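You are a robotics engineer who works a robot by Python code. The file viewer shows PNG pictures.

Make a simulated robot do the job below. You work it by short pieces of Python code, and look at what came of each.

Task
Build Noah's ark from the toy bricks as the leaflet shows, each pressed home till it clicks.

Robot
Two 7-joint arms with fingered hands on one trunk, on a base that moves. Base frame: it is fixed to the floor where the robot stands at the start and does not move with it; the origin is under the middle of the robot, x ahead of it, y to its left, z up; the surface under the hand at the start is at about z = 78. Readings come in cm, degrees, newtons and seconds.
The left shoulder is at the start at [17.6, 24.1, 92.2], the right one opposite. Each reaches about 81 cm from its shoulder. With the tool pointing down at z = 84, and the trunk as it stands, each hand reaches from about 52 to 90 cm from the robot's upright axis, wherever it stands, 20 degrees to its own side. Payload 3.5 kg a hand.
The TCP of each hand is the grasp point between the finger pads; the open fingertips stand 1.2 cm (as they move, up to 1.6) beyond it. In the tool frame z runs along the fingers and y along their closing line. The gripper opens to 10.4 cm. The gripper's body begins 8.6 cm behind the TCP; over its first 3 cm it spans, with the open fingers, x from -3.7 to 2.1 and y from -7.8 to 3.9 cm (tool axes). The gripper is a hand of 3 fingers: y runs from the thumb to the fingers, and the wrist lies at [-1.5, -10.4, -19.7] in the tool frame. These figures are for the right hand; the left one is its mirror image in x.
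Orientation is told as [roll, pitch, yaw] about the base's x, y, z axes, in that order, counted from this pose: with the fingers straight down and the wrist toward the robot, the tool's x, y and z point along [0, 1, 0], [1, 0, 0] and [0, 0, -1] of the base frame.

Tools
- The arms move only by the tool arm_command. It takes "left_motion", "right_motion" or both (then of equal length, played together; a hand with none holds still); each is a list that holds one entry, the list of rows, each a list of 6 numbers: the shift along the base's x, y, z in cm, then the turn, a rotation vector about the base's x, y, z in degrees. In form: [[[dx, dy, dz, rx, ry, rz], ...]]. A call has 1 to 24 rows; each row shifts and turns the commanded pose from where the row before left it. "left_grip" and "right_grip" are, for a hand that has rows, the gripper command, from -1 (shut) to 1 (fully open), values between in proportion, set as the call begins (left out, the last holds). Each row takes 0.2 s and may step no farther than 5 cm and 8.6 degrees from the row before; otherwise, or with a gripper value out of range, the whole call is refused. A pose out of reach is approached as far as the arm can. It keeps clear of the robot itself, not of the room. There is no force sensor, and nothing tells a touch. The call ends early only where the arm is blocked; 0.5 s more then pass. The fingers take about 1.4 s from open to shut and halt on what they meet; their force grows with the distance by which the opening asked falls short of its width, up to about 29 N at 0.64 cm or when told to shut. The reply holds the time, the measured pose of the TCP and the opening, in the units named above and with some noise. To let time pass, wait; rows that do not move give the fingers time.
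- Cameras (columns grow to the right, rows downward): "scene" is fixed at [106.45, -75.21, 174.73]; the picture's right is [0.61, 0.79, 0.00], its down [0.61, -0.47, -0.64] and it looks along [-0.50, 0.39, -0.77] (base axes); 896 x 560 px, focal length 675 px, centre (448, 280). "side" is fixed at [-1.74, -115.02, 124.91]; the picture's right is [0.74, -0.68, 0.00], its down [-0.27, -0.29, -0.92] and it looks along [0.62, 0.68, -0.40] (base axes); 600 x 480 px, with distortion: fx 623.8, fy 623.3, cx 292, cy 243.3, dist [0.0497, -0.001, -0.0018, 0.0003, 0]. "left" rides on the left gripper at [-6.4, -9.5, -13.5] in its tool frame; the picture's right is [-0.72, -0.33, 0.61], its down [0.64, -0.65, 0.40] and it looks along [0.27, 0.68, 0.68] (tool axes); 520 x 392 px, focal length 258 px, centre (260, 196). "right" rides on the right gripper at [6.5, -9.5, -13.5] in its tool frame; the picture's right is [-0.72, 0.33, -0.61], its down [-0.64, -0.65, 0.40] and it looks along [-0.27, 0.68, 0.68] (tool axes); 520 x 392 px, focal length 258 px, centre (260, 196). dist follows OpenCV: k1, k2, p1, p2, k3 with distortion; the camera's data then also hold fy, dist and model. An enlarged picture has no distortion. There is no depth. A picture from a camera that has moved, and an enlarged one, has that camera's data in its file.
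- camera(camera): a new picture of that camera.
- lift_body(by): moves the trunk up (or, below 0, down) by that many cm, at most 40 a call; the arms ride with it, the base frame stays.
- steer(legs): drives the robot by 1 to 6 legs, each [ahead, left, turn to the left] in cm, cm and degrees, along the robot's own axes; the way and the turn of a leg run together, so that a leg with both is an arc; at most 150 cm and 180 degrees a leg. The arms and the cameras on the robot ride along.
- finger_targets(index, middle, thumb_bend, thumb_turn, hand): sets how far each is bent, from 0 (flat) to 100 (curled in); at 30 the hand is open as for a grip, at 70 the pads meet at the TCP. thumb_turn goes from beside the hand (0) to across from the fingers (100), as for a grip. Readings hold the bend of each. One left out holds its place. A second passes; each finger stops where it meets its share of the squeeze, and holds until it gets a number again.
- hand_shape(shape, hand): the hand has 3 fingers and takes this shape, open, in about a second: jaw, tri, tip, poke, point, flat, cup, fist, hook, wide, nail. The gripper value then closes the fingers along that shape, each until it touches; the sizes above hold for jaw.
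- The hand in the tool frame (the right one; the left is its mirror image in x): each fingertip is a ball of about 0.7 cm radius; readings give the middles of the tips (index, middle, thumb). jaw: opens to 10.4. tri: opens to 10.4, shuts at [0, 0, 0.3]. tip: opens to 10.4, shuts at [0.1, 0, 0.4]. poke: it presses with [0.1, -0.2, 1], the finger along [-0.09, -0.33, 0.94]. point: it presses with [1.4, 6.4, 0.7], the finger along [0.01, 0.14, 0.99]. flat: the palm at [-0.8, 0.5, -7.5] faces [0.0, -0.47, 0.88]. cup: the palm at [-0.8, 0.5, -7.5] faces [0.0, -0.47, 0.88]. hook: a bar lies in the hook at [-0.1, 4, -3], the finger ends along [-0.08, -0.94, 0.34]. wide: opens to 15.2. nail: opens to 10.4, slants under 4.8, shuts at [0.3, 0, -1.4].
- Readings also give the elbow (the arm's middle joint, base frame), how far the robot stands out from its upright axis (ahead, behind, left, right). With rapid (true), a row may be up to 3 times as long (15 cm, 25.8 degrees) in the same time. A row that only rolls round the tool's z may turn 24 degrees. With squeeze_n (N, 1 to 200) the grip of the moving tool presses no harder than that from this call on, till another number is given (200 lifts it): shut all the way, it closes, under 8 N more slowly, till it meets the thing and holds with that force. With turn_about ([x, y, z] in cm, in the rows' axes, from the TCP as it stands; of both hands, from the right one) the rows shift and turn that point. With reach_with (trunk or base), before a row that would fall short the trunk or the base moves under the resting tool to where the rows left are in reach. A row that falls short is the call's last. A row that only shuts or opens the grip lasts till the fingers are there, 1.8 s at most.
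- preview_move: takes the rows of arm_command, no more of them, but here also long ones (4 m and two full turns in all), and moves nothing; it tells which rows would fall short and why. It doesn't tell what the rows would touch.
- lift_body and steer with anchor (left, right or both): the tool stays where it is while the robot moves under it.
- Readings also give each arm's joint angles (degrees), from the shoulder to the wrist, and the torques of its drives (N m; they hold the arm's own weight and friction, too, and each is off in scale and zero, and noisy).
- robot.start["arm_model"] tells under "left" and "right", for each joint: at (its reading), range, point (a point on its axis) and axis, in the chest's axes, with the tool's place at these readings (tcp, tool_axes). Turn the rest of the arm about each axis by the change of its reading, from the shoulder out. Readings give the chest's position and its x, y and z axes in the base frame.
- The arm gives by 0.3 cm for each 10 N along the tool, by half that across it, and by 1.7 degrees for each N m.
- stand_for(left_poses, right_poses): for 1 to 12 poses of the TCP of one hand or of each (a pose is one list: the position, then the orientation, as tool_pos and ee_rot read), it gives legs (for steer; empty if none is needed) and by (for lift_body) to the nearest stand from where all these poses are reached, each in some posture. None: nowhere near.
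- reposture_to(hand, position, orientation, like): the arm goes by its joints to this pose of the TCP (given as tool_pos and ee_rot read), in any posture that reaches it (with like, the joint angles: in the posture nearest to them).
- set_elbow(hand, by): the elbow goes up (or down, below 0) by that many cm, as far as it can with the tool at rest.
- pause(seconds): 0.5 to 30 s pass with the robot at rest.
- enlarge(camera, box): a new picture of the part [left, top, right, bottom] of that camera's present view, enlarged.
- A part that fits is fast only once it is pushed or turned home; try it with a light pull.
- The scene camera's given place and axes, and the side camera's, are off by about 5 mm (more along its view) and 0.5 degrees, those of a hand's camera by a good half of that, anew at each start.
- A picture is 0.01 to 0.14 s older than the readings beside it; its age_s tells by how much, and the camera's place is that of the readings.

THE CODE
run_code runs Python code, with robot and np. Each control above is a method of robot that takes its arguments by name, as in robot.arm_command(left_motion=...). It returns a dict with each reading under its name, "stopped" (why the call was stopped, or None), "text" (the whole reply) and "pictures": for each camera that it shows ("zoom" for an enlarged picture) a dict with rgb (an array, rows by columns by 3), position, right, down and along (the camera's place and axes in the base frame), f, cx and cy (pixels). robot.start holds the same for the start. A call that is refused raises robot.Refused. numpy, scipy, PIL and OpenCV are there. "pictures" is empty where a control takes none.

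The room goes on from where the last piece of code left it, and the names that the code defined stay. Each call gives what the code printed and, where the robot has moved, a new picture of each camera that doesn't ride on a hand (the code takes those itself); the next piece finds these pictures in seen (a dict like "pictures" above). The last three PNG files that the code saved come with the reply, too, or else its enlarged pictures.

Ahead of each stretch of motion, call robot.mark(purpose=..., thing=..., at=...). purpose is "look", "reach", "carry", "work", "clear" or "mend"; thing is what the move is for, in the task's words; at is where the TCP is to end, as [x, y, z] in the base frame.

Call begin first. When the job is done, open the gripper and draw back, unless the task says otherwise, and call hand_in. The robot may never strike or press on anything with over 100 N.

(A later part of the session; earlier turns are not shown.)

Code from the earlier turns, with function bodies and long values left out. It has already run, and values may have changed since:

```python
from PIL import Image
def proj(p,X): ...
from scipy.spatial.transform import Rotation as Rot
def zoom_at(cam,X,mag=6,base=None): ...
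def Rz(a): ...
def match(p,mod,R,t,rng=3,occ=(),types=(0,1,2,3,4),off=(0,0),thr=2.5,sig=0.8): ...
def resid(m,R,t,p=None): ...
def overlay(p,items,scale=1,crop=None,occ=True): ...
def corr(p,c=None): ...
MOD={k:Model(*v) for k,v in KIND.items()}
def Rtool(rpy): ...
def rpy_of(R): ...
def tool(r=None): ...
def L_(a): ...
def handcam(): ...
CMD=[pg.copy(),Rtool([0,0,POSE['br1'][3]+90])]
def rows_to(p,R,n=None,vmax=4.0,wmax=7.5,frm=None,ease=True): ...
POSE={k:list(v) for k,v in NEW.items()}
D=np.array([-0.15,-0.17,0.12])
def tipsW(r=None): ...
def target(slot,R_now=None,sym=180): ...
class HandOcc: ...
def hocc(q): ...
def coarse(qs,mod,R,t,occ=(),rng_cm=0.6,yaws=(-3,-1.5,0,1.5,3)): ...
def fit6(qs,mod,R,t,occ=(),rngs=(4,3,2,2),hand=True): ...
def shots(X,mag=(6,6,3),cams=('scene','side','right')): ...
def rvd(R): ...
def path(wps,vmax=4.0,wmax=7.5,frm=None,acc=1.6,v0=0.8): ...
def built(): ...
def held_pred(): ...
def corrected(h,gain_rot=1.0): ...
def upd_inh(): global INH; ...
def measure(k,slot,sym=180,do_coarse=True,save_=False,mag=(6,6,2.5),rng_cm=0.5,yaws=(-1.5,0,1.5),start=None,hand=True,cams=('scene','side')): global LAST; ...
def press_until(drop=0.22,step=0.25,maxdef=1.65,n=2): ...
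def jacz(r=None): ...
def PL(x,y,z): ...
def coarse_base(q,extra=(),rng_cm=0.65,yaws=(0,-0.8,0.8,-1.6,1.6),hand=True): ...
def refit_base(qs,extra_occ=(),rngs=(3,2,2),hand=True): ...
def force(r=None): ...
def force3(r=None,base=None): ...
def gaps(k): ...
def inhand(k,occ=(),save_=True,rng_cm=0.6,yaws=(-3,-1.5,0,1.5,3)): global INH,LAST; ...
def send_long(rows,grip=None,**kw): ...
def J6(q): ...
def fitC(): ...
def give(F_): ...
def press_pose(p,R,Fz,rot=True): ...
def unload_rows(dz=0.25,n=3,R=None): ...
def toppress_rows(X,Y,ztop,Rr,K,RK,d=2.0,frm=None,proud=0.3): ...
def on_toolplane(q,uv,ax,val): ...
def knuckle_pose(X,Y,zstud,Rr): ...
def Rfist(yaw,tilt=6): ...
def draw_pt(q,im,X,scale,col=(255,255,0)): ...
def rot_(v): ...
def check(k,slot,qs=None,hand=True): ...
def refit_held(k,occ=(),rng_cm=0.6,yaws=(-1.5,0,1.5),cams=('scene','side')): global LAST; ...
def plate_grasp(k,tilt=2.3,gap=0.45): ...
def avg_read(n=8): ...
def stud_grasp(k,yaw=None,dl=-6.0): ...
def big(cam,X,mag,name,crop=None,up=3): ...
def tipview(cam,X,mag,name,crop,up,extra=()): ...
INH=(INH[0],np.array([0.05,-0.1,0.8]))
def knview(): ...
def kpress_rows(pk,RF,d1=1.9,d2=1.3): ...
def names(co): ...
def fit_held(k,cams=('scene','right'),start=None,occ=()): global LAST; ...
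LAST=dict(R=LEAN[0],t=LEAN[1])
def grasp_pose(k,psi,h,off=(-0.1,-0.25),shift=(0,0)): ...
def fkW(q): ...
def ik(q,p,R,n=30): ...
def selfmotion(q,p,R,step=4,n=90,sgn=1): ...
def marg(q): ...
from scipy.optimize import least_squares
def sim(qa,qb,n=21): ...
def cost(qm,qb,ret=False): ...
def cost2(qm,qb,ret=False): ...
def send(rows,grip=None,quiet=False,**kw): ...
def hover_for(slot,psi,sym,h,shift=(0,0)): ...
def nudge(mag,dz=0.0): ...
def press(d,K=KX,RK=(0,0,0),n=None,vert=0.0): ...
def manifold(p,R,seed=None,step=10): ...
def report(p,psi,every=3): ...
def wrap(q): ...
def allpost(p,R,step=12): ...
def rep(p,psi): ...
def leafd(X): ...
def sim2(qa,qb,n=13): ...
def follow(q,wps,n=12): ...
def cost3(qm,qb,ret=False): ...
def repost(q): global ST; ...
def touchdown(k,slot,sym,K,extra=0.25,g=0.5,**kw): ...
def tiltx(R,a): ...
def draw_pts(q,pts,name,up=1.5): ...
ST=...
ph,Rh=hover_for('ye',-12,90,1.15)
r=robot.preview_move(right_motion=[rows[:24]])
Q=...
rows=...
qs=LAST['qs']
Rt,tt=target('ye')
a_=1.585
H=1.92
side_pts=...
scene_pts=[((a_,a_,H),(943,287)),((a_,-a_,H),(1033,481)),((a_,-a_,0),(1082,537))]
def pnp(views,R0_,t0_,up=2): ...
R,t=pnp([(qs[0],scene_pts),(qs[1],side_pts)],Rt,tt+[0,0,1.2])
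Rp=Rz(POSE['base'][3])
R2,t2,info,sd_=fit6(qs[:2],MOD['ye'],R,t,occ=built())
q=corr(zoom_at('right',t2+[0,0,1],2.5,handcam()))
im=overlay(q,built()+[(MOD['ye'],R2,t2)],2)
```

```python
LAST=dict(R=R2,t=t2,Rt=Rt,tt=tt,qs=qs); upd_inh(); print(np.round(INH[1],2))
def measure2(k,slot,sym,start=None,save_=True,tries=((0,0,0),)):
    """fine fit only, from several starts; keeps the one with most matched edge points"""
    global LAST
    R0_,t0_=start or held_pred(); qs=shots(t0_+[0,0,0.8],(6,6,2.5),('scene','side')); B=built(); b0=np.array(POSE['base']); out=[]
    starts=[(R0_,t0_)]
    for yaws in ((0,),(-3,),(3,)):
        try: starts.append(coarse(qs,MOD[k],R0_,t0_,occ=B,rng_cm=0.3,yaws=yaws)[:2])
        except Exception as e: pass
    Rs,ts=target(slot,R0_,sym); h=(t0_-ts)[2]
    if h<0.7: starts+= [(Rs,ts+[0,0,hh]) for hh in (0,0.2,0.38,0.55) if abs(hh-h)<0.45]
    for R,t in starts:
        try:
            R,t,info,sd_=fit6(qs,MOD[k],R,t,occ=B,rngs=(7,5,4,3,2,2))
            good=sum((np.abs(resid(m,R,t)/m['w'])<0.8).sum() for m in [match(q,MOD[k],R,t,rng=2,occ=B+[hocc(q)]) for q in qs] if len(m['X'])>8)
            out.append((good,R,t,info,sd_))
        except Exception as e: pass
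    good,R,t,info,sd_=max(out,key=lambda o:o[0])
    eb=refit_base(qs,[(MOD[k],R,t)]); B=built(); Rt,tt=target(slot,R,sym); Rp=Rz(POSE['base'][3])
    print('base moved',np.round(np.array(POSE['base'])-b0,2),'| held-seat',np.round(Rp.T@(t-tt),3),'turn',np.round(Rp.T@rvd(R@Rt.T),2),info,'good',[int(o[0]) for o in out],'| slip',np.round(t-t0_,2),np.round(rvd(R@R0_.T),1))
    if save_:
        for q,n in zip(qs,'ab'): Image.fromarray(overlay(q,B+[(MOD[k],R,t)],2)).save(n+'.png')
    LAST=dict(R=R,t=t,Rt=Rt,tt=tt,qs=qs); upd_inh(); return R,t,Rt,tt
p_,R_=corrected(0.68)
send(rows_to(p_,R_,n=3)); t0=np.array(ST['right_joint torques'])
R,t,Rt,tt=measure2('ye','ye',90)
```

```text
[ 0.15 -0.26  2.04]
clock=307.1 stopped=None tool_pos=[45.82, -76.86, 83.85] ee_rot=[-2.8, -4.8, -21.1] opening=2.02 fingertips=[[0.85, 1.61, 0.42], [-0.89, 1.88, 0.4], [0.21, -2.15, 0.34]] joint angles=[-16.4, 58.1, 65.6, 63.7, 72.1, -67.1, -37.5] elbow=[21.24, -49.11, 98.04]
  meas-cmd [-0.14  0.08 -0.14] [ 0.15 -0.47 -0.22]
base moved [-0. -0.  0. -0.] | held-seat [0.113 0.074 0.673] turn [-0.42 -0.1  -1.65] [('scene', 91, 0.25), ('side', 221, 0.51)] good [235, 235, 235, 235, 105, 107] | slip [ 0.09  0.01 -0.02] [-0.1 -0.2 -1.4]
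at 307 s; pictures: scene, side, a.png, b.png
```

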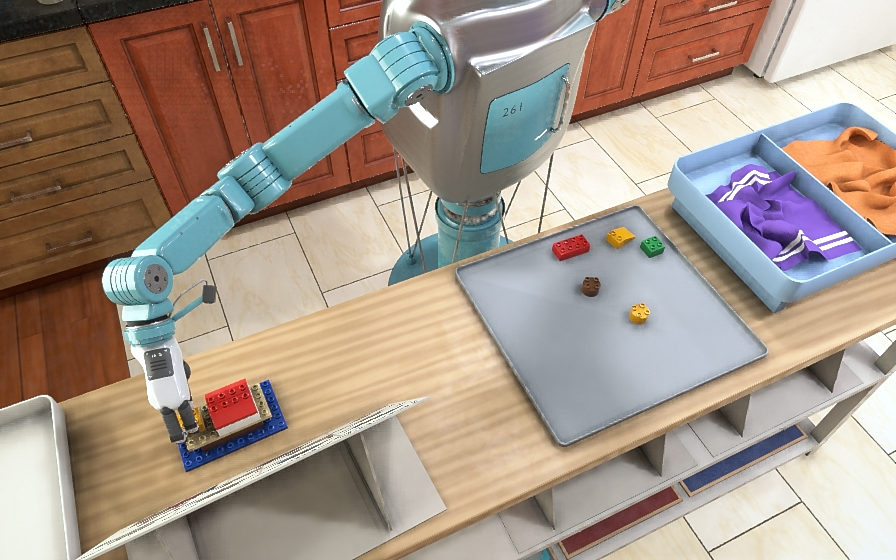

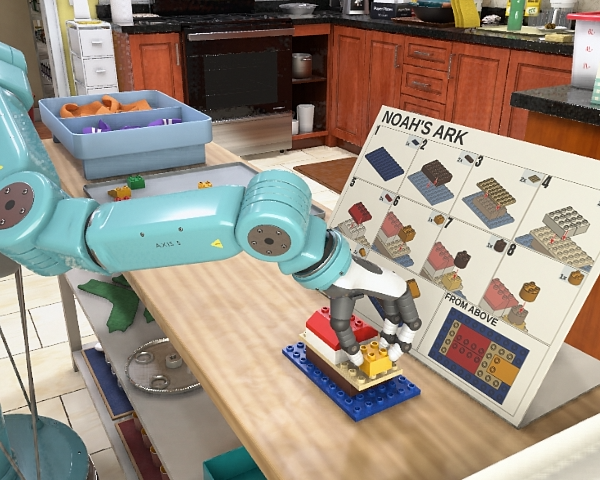

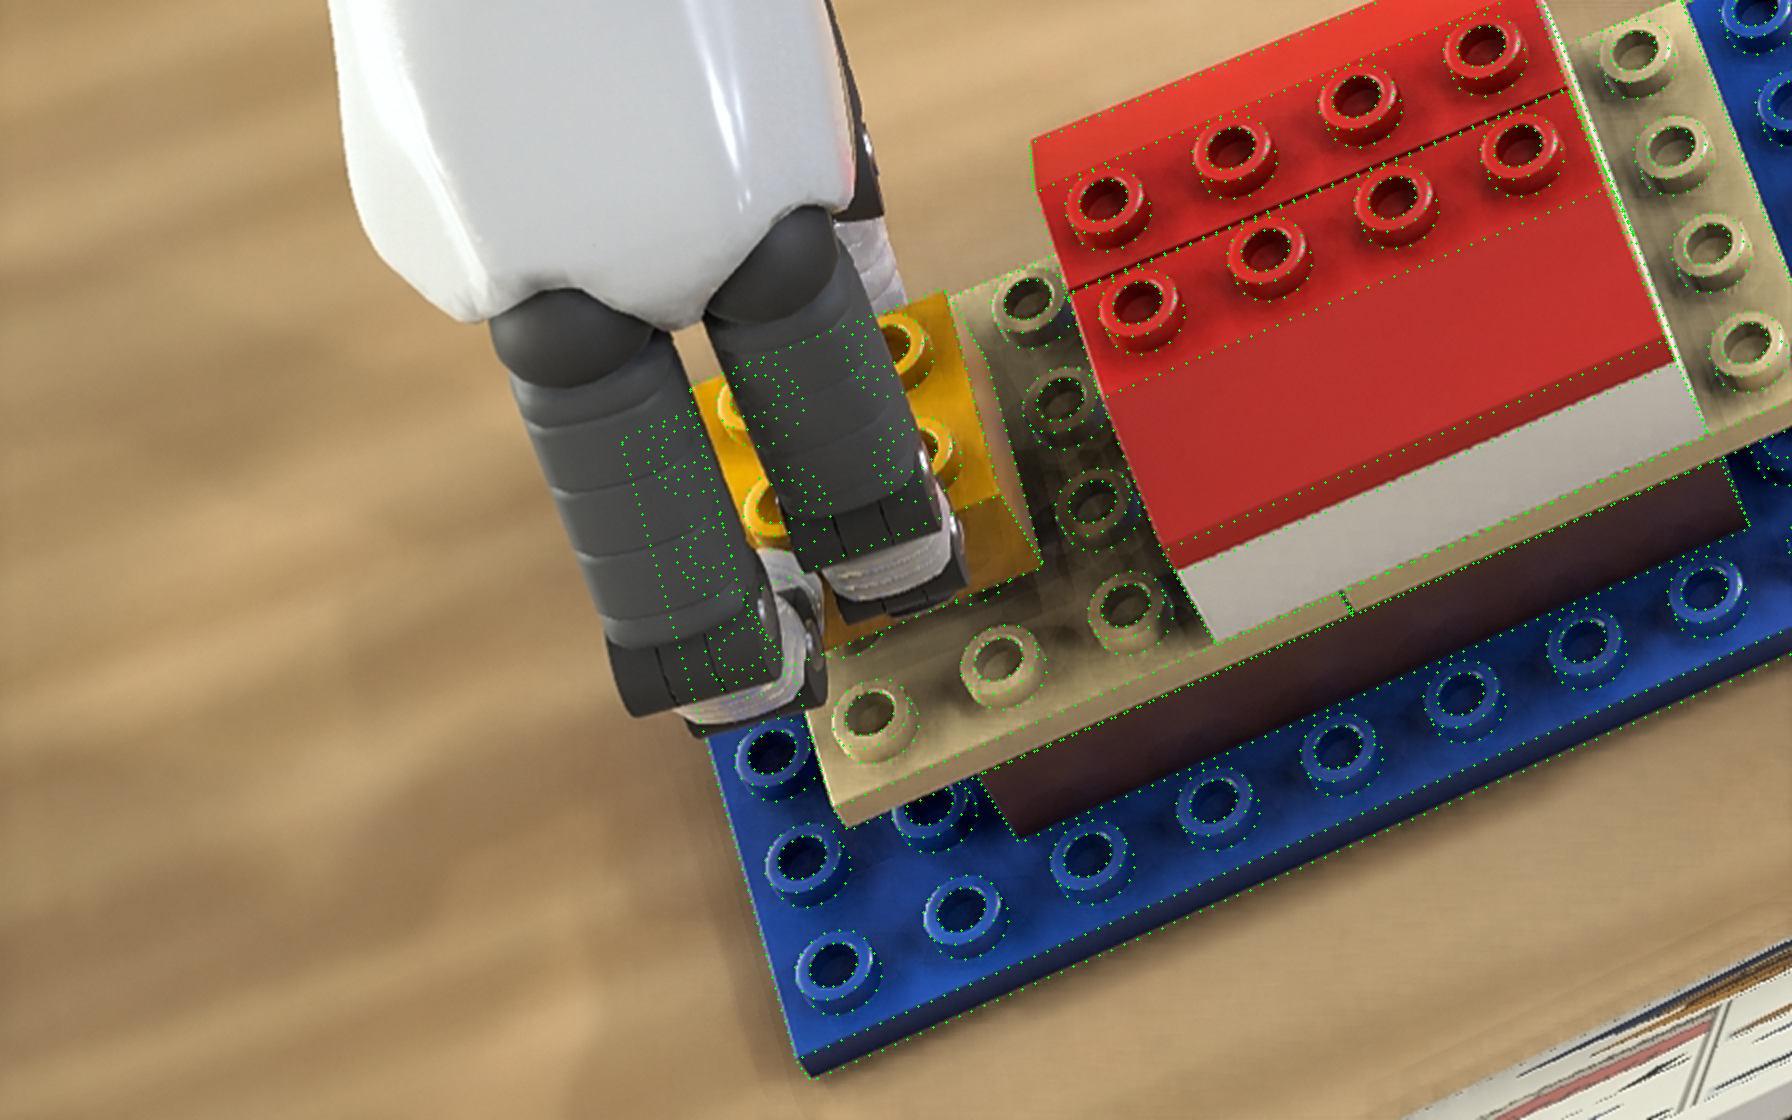

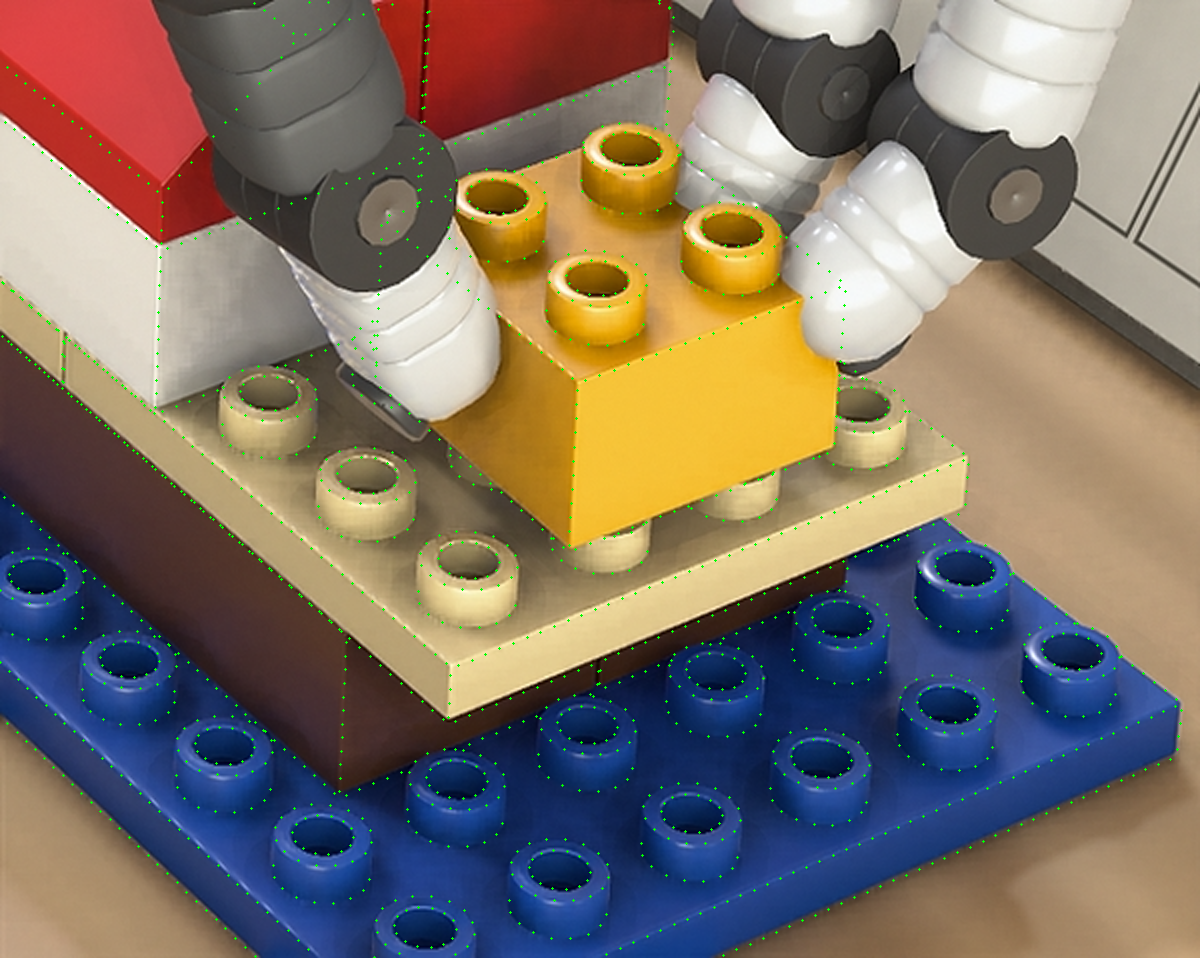

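```python
KG=np.array([-0.42,0.02,-1])
def touchdown2(k,slot,sym,K,extra=0.22,g=0.8):
    p_,R_=corrected(0.55,g); p2,R2=corrected(0.35,g)
    rows=rows_to(p_,R_,n=2,ease=False)+rows_to(p2+extra*np.array(K),R2,n=2,frm=(p_,R_),ease=False)
    send(rows); print('F',force3()[0]); return measure2(k,slot,sym)
R,t,Rt,tt=touchdown2('ye','ye',90,KG)
```

```text
clock=308.1 stopped=None tool_pos=[45.94, -76.99, 83.52] ee_rot=[-3.2, -4.6, -19.5] opening=1.99 fingertips=[[0.85, 1.61, 0.42], [-0.91, 1.79, 0.45], [0.28, -2.08, 0.33]] joint angles=[-15.6, 59.1, 64.7, 61.3, 73.3, -67.1, -40.4] elbow=[21.11, -49.31, 98.66]
  meas-cmd [-0.    0.07  0.08] [-0.12 -0.49  0.03]
F [-0.2 -0.5  3.7]
base moved [ 0.  0.  0. -0.] | held-seat [-0.004 -0.015  0.456] turn [-0.52 -0.82 -2.93] [('scene', 83, 0.25), ('side', 219, 0.51)] good [235, 235, 235, 234, 128, 143, 235, 234] | slip [-0.04  0.01  0.11] [ 1.  -0.6 -2.8]
at 308 s; pictures: scene, side, a.png, b.png
```

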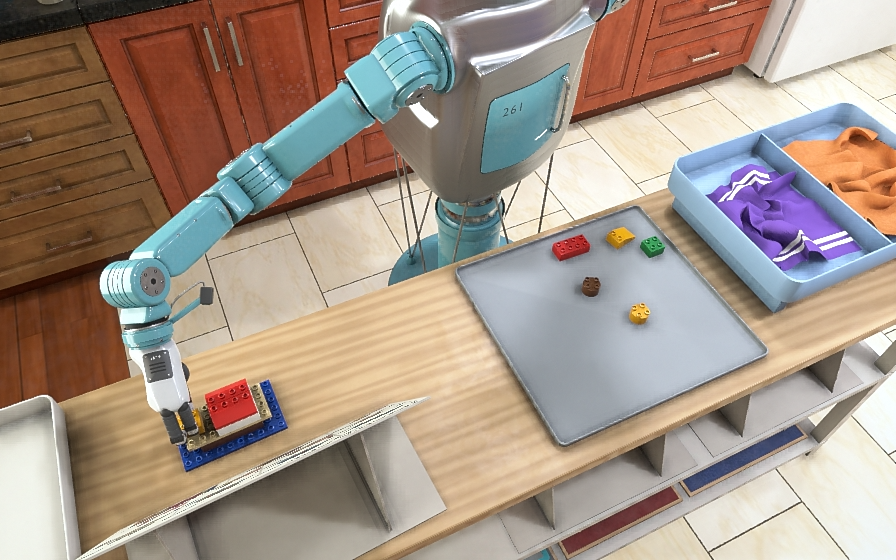

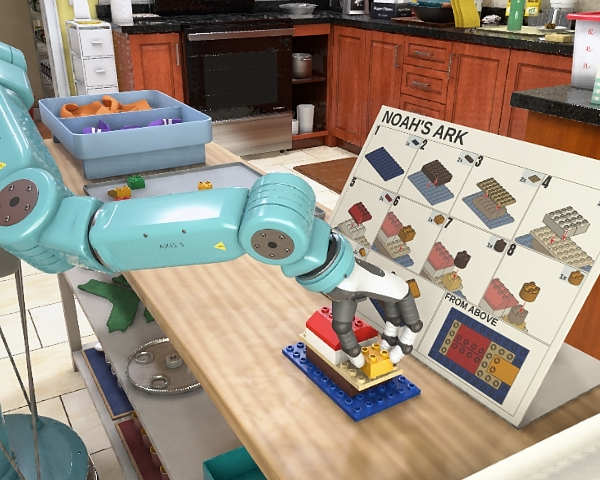

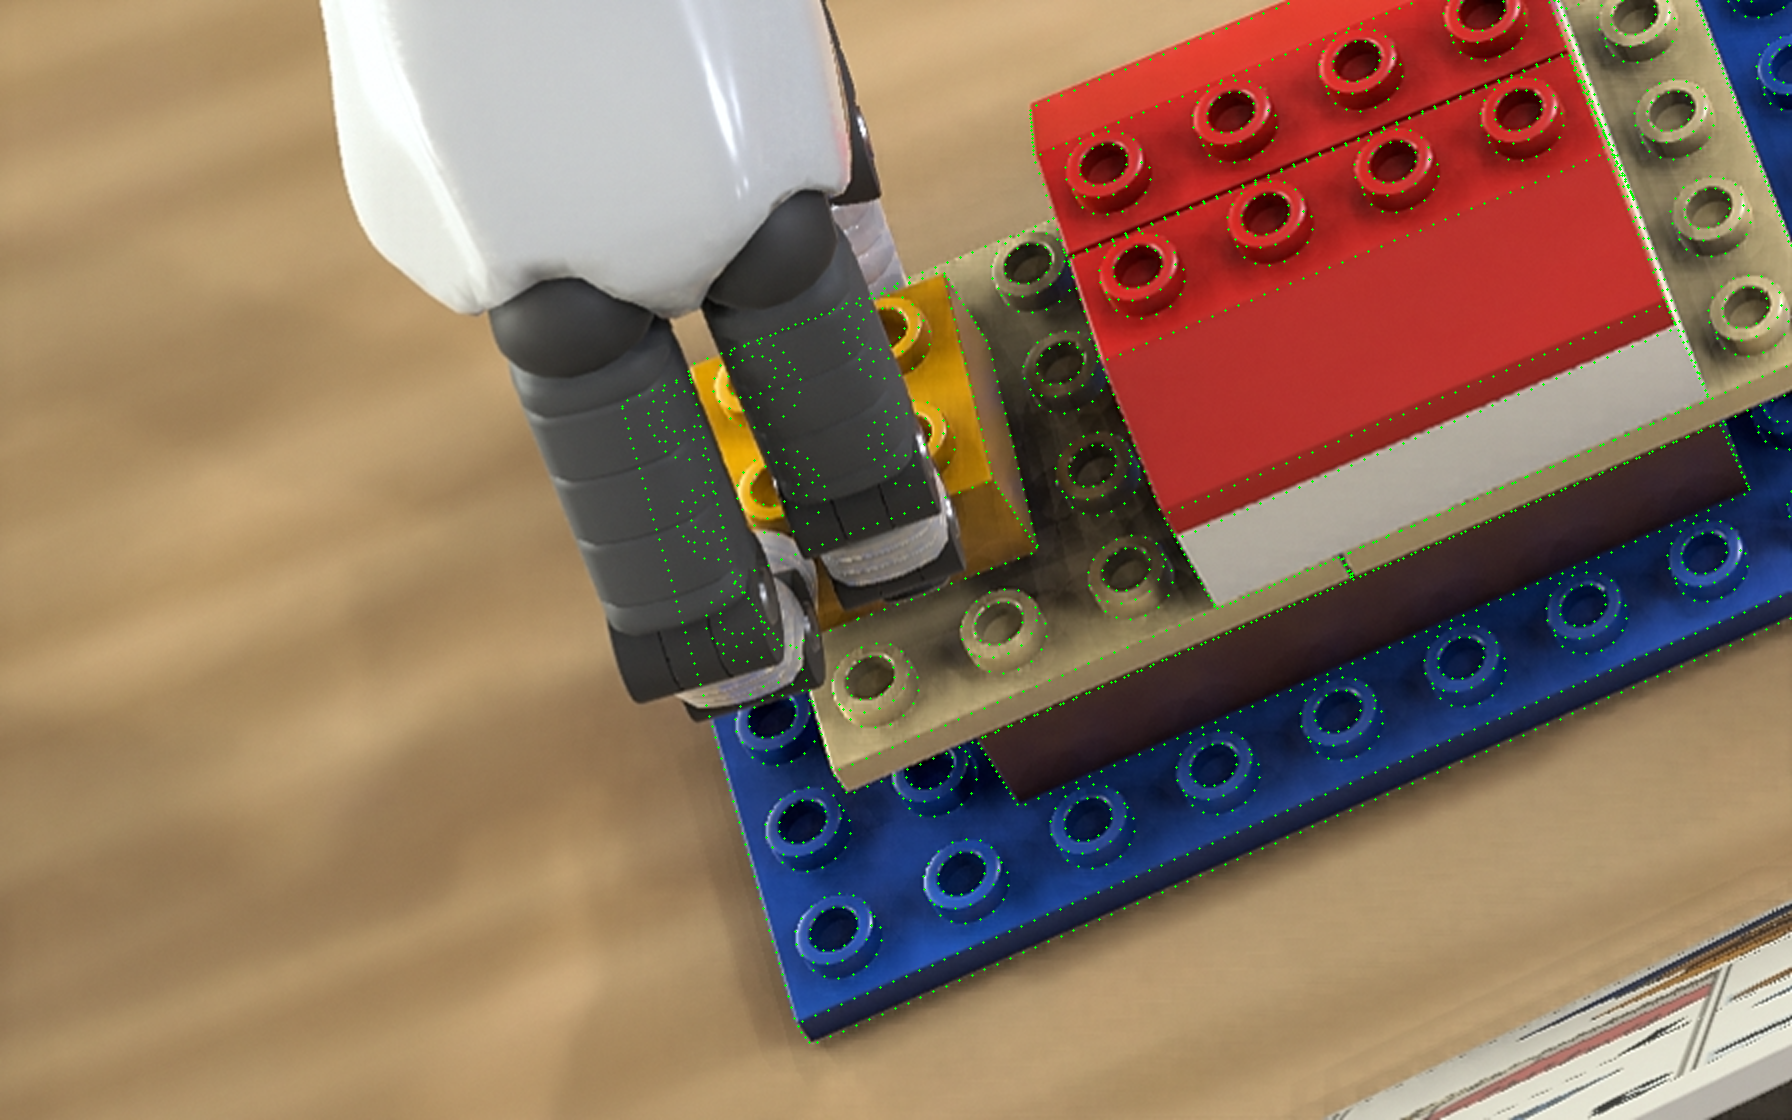

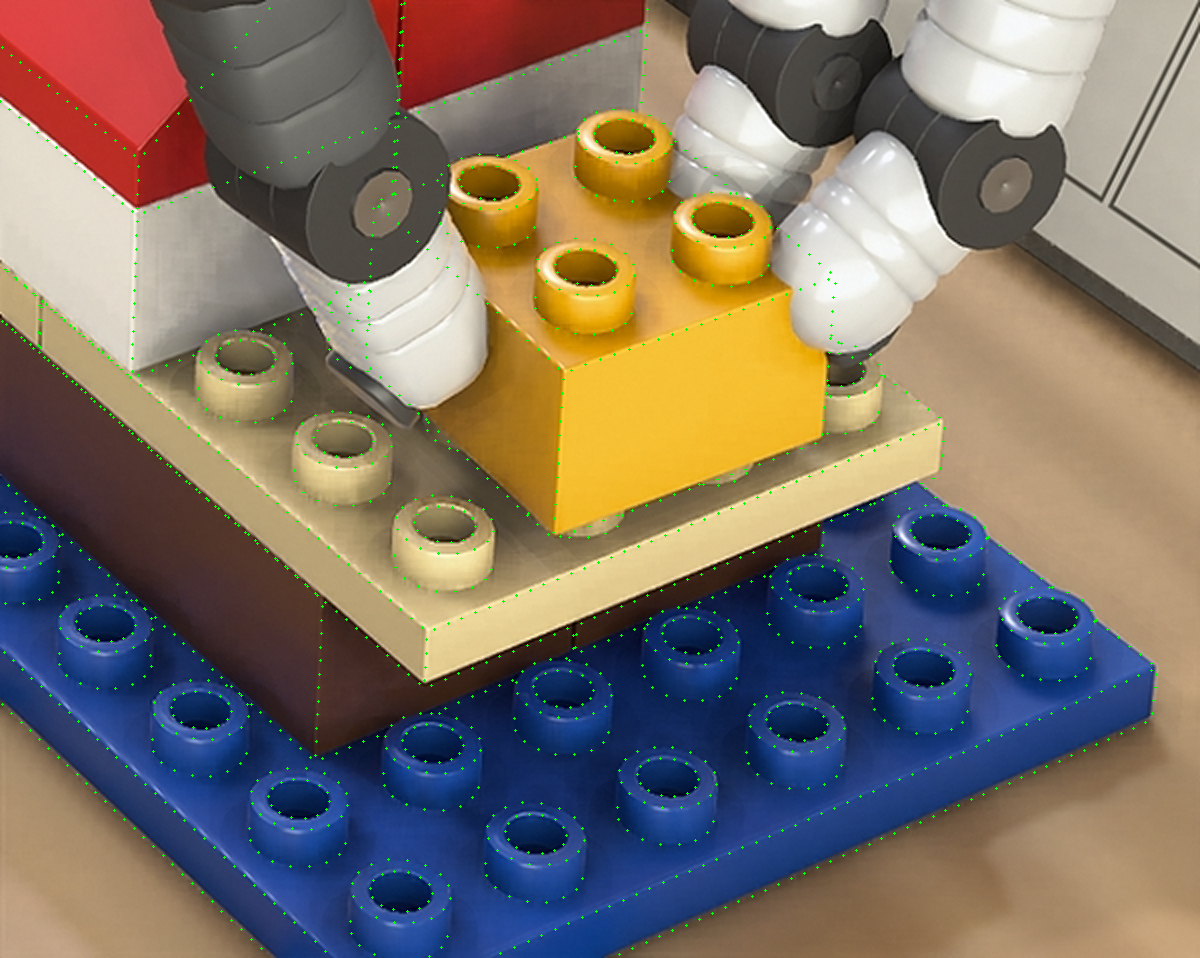

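```python
def twist(a,dz=0.0,dxy=(0,0),n=2):
    o=LAST['t']+D; Q=Rz(a); p_=o+Q@(CMD[0]-o)+np.array([dxy[0],dxy[1],0])+dz*np.array(KG)
    send(rows_to(p_,Q@CMD[1],n=n,ease=False)); print('F',force3()[0])
robot.mark(purpose='work',thing='yellow 2x2 brick',at=L_(tool()[0]-[0,0,0.45]))
twist(4.5,0.15,n=3); R,t,Rt,tt=measure2('ye','ye',90)
```

```text
clock=308.9 stopped=None tool_pos=[45.9, -77.04, 83.43] ee_rot=[-3.1, -4.7, -15.3] opening=1.99 fingertips=[[0.85, 1.61, 0.42], [-0.91, 1.79, 0.45], [0.28, -2.08, 0.33]] joint angles=[-14.3, 60.3, 64.3, 57.6, 76.3, -68.8, -47.0] elbow=[21.79, -49.52, 98.95]
  meas-cmd [0.01 0.02 0.14] [-0.01 -0.62 -0.26]
F [ 0.6 -0.7  4.7]
base moved [-0.02  0.02  0.    0.08] | held-seat [-0.006  0.031  0.324] turn [-0.65 -0.46  0.47] [('scene', 79, 0.25), ('side', 212, 0.5)] good [225, 224, 225, 224, 140, 224, 224, 107] | slip [-0.02  0.08 -0.04] [-0.5  0.  -0.7]
at 309 s; pictures: scene, side, a.png, b.png
```

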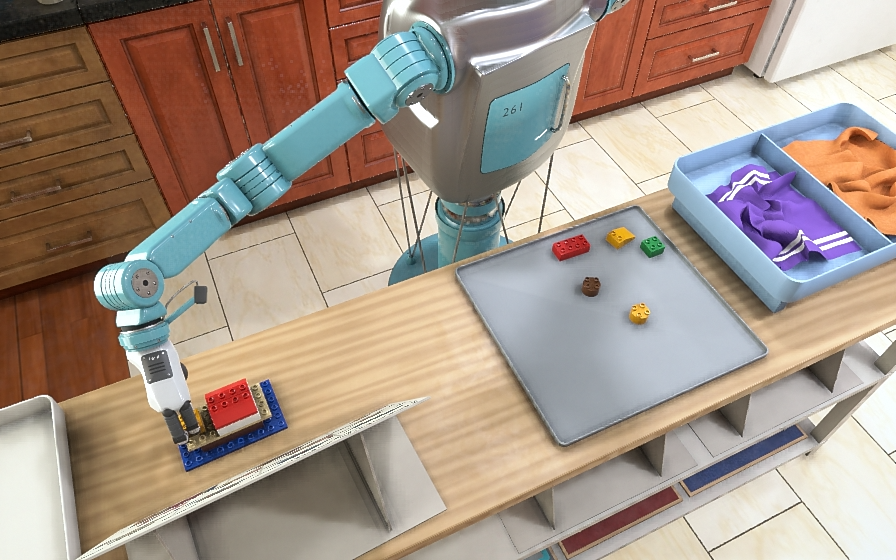

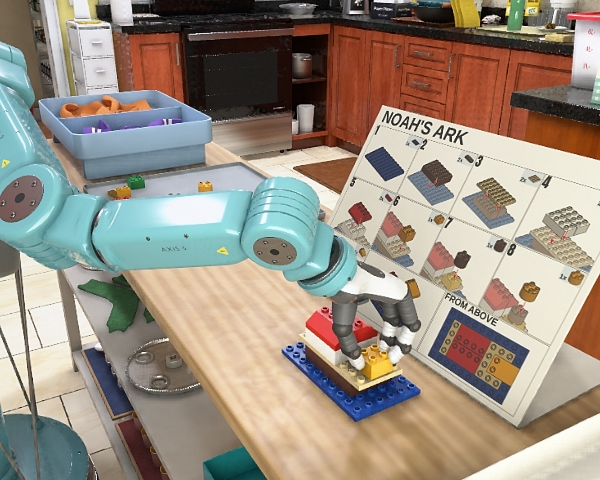

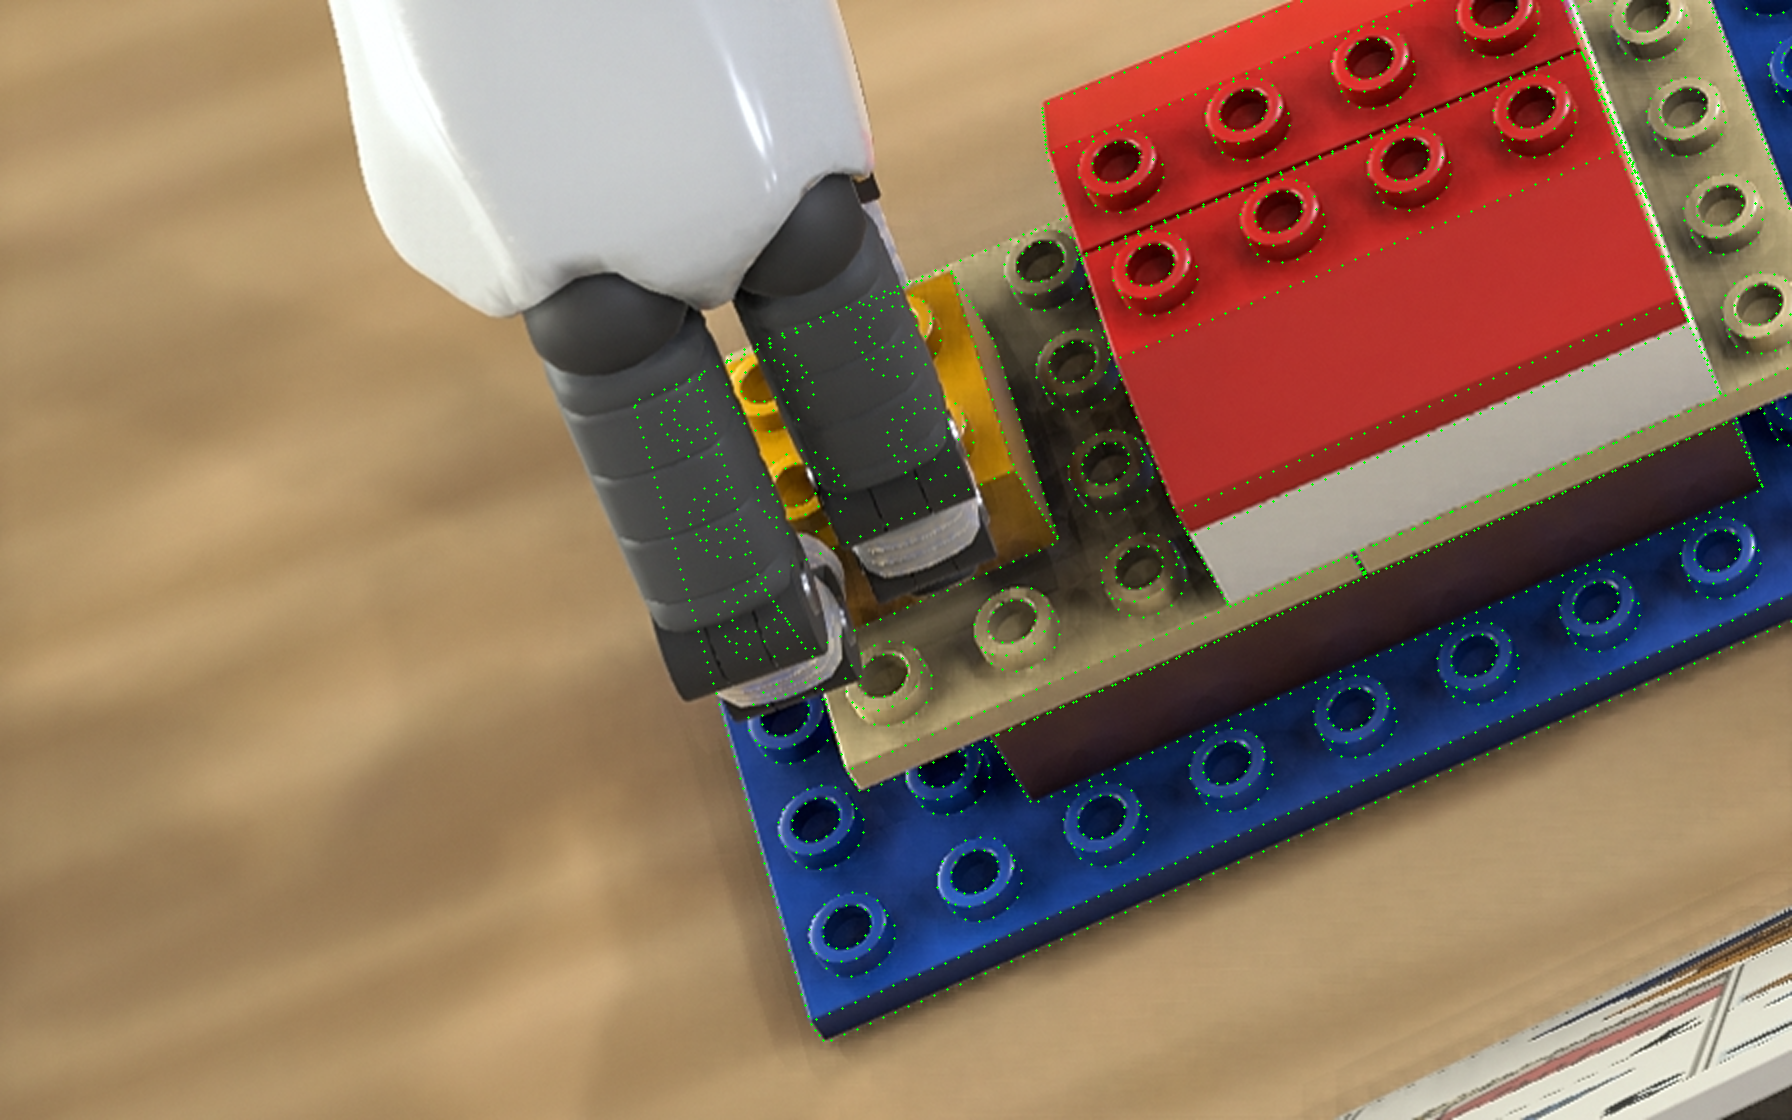

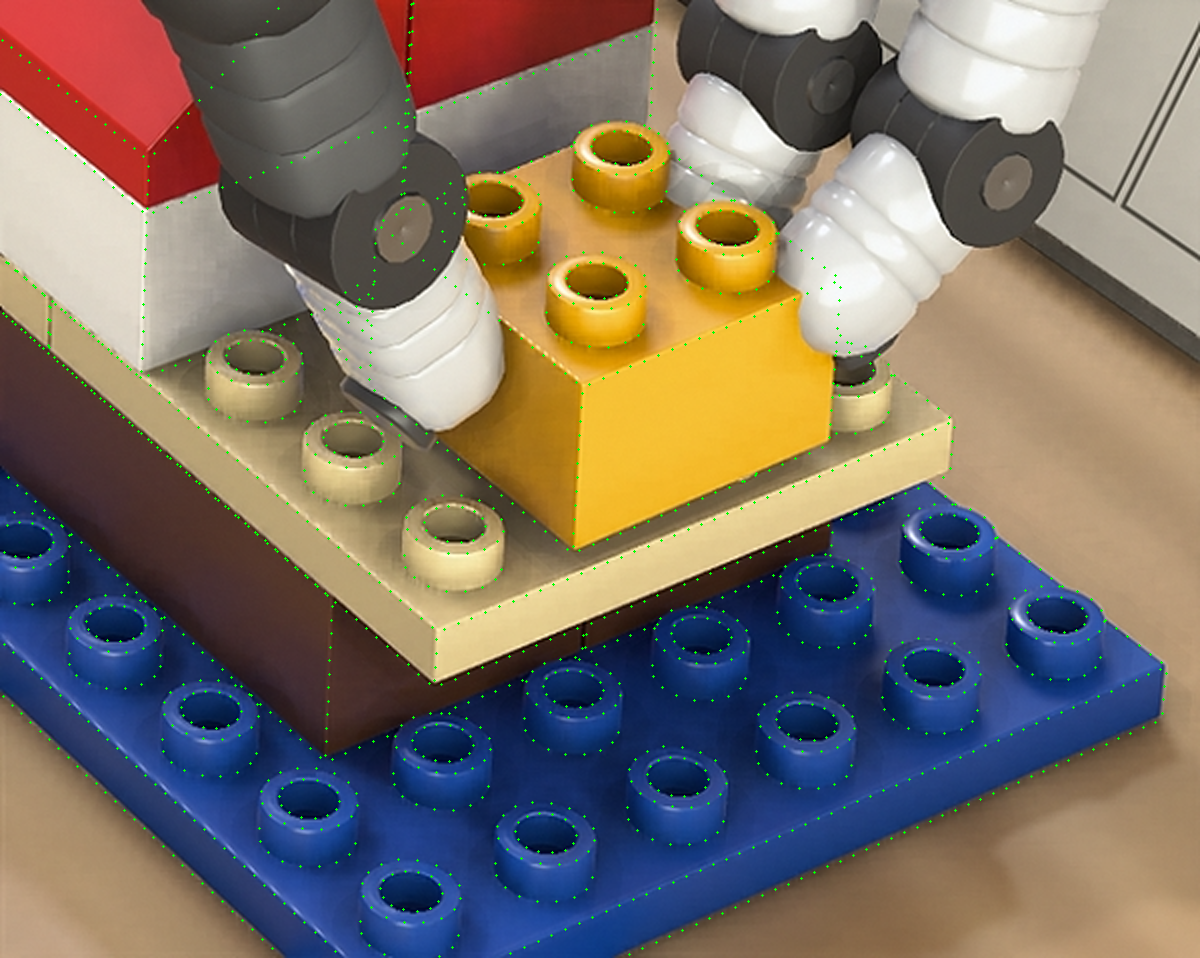

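```python
PRE=(CMD[0].copy(),CMD[1].copy())
press(1.0,KG,(0.5,0.7,0),vert=0.5)
R,t,Rt,tt=measure2('ye','ye',90)
```

```text
clock=310.2 stopped=None tool_pos=[45.9, -76.95, 82.99] ee_rot=[-3.1, -4.4, -14.8] opening=2.07 fingertips=[[0.39, 1.73, 0.36], [-1.1, 1.92, 0.3], [0.21, -1.99, 0.24]] joint angles=[-13.6, 60.3, 63.3, 56.5, 76.8, -68.5, -48.3] elbow=[21.93, -49.15, 98.8]
  meas-cmd [0.43 0.09 1.2 ] [-0.43 -1.04  0.24]
F [ 2.5  2.7 19.1]
base moved [-0.01 -0.02  0.   -0.02] | held-seat [-0.008  0.027  0.019] turn [ 0.25 -0.23  0.35] [('scene', 73, 0.25), ('side', 211, 0.51)] good [120, 229, 230, 228, 229, 122] | slip [ 0.01 -0.11  0.13] [-0.1  0.6 -0.6]
at 310 s; pictures: scene, side, a.png, b.png
```

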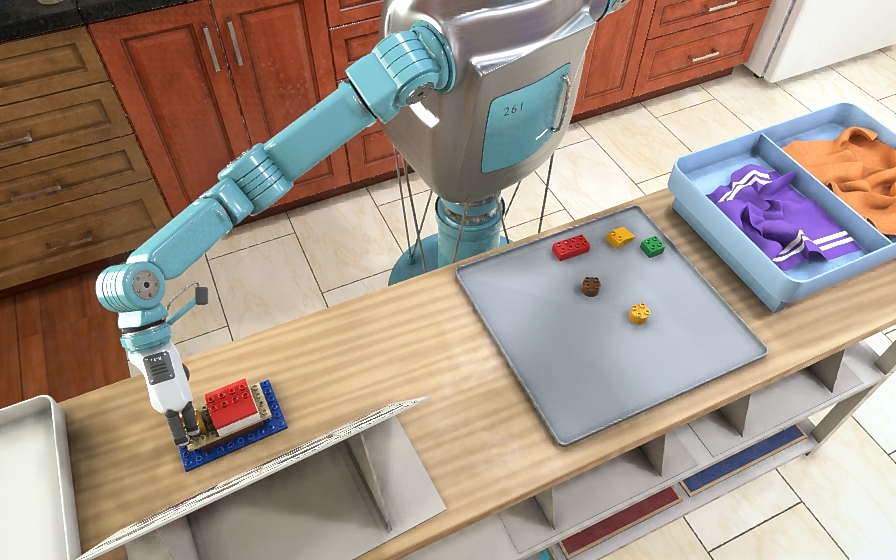

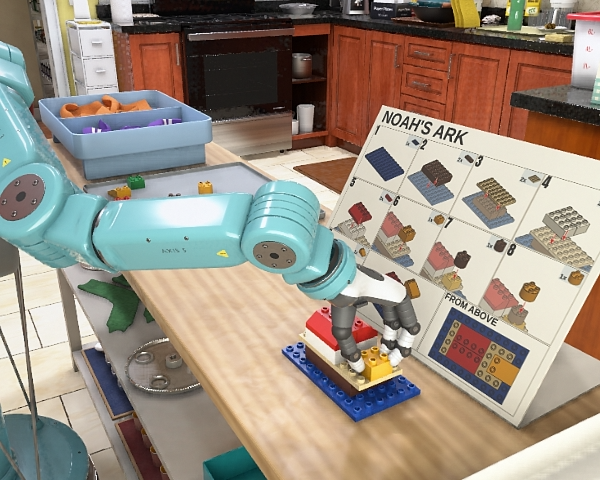

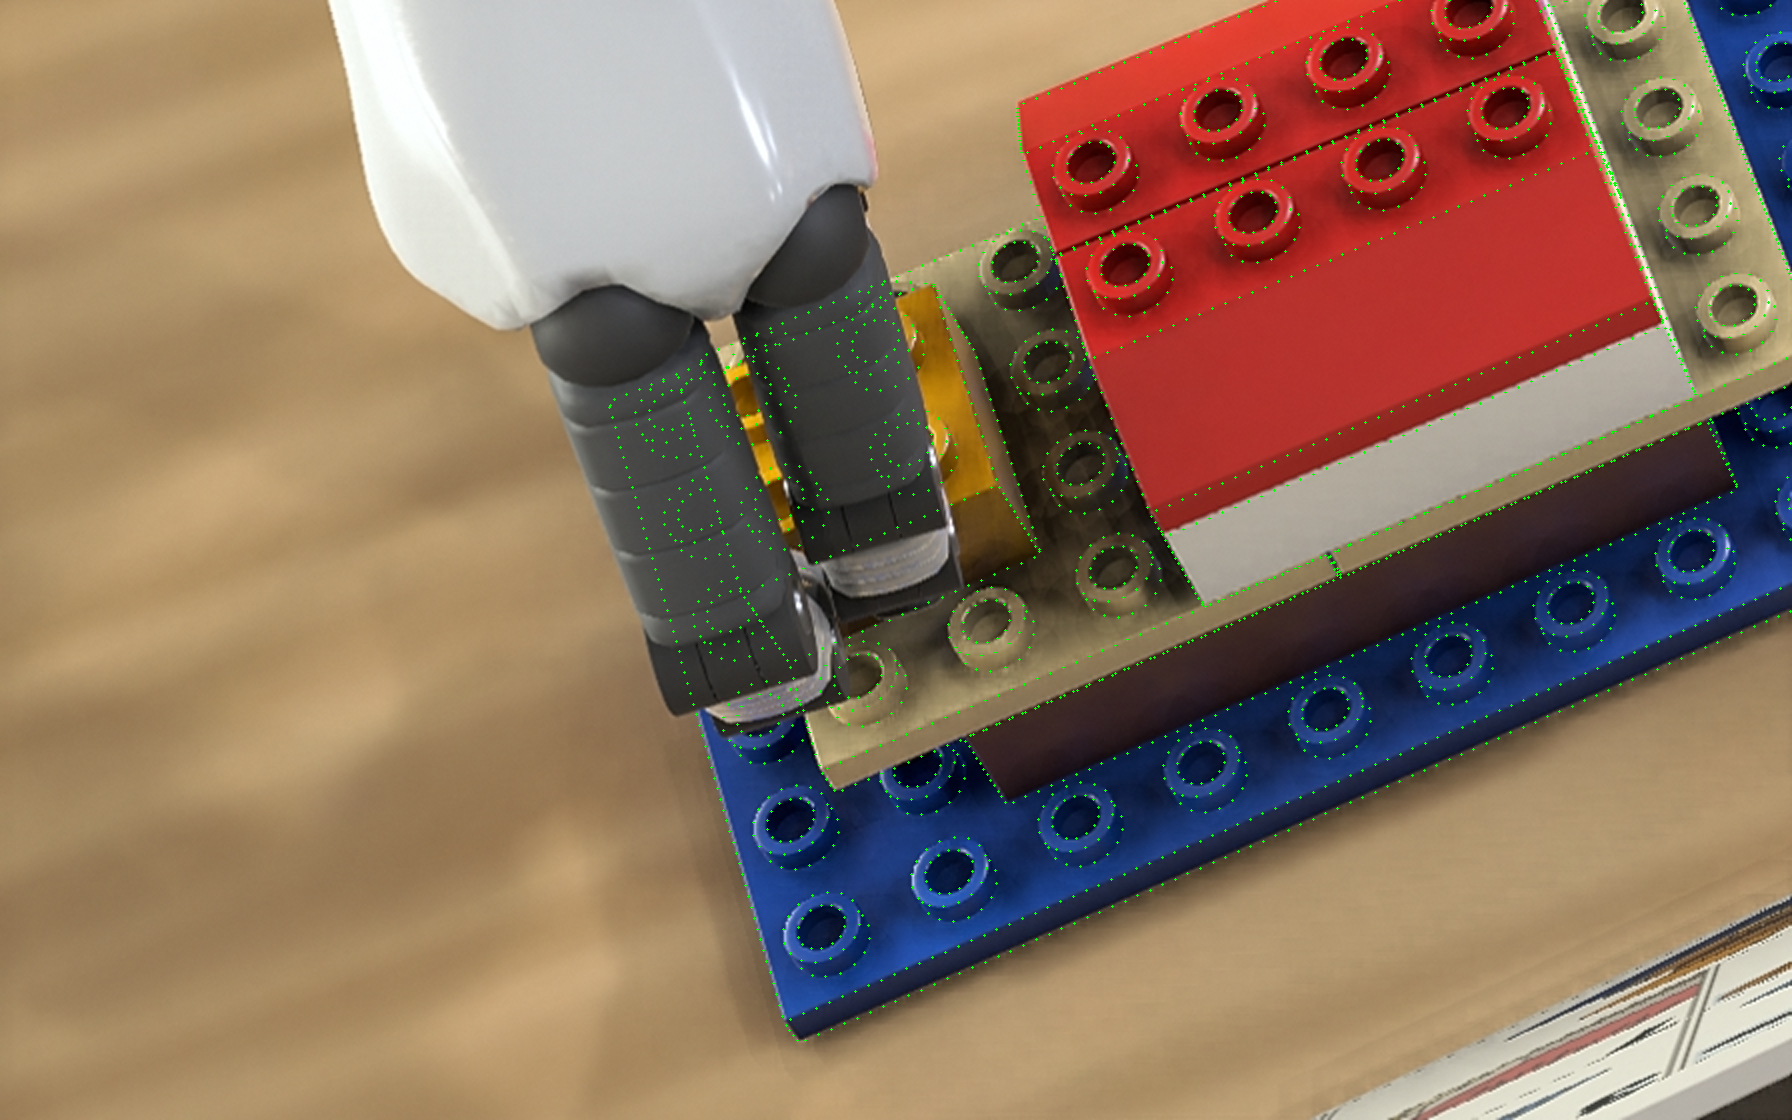

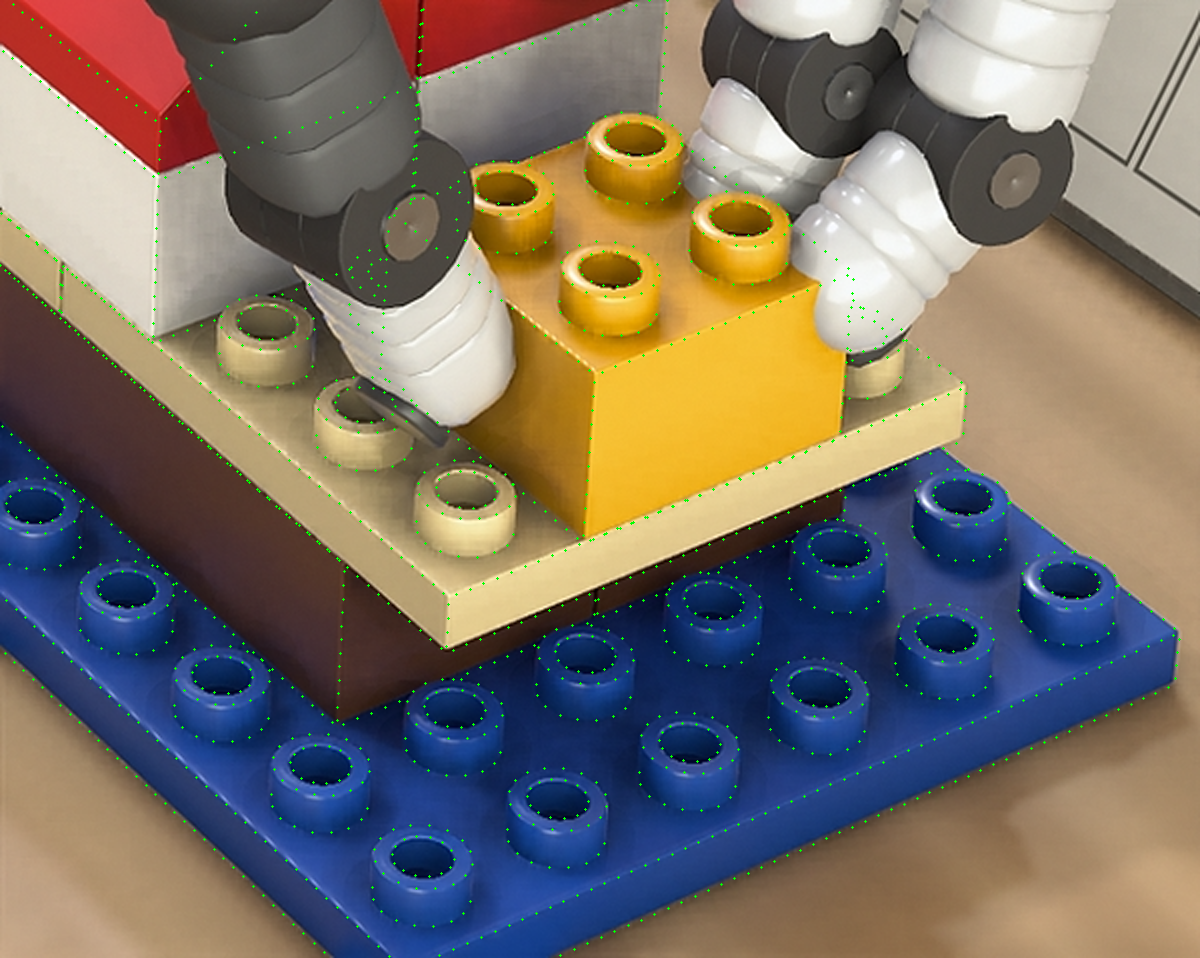

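```python
press(0.45,(-0.35,0,-1),(0.5,0.7,0),vert=0.12)
R,t,Rt,tt=measure2('ye','ye',90)
```

```text
clock=311.0 stopped=None tool_pos=[45.85, -76.94, 82.94] ee_rot=[-2.9, -4.2, -14.7] opening=2.15 fingertips=[[0.39, 1.73, 0.36], [-1.1, 1.92, 0.3], [0.22, -1.85, 0.2]] joint angles=[-13.3, 60.7, 62.8, 55.6, 77.0, -68.7, -48.6] elbow=[22.08, -49.57, 98.84]
  meas-cmd [0.54 0.1  1.72] [-0.41 -1.21  0.35]
F [-0.4  4.6 28.4]
base moved [-0.   -0.    0.   -0.02] | held-seat [-0.01   0.027  0.016] turn [ 0.28 -0.17  0.24] [('scene', 74, 0.25), ('side', 206, 0.52)] good [218, 218, 219, 221, 218, 138, 127] | slip [ 0.05 -0.02  0.05] [-0.3 -0.1 -0.2]
at 311 s; pictures: scene, side, a.png, b.png
```

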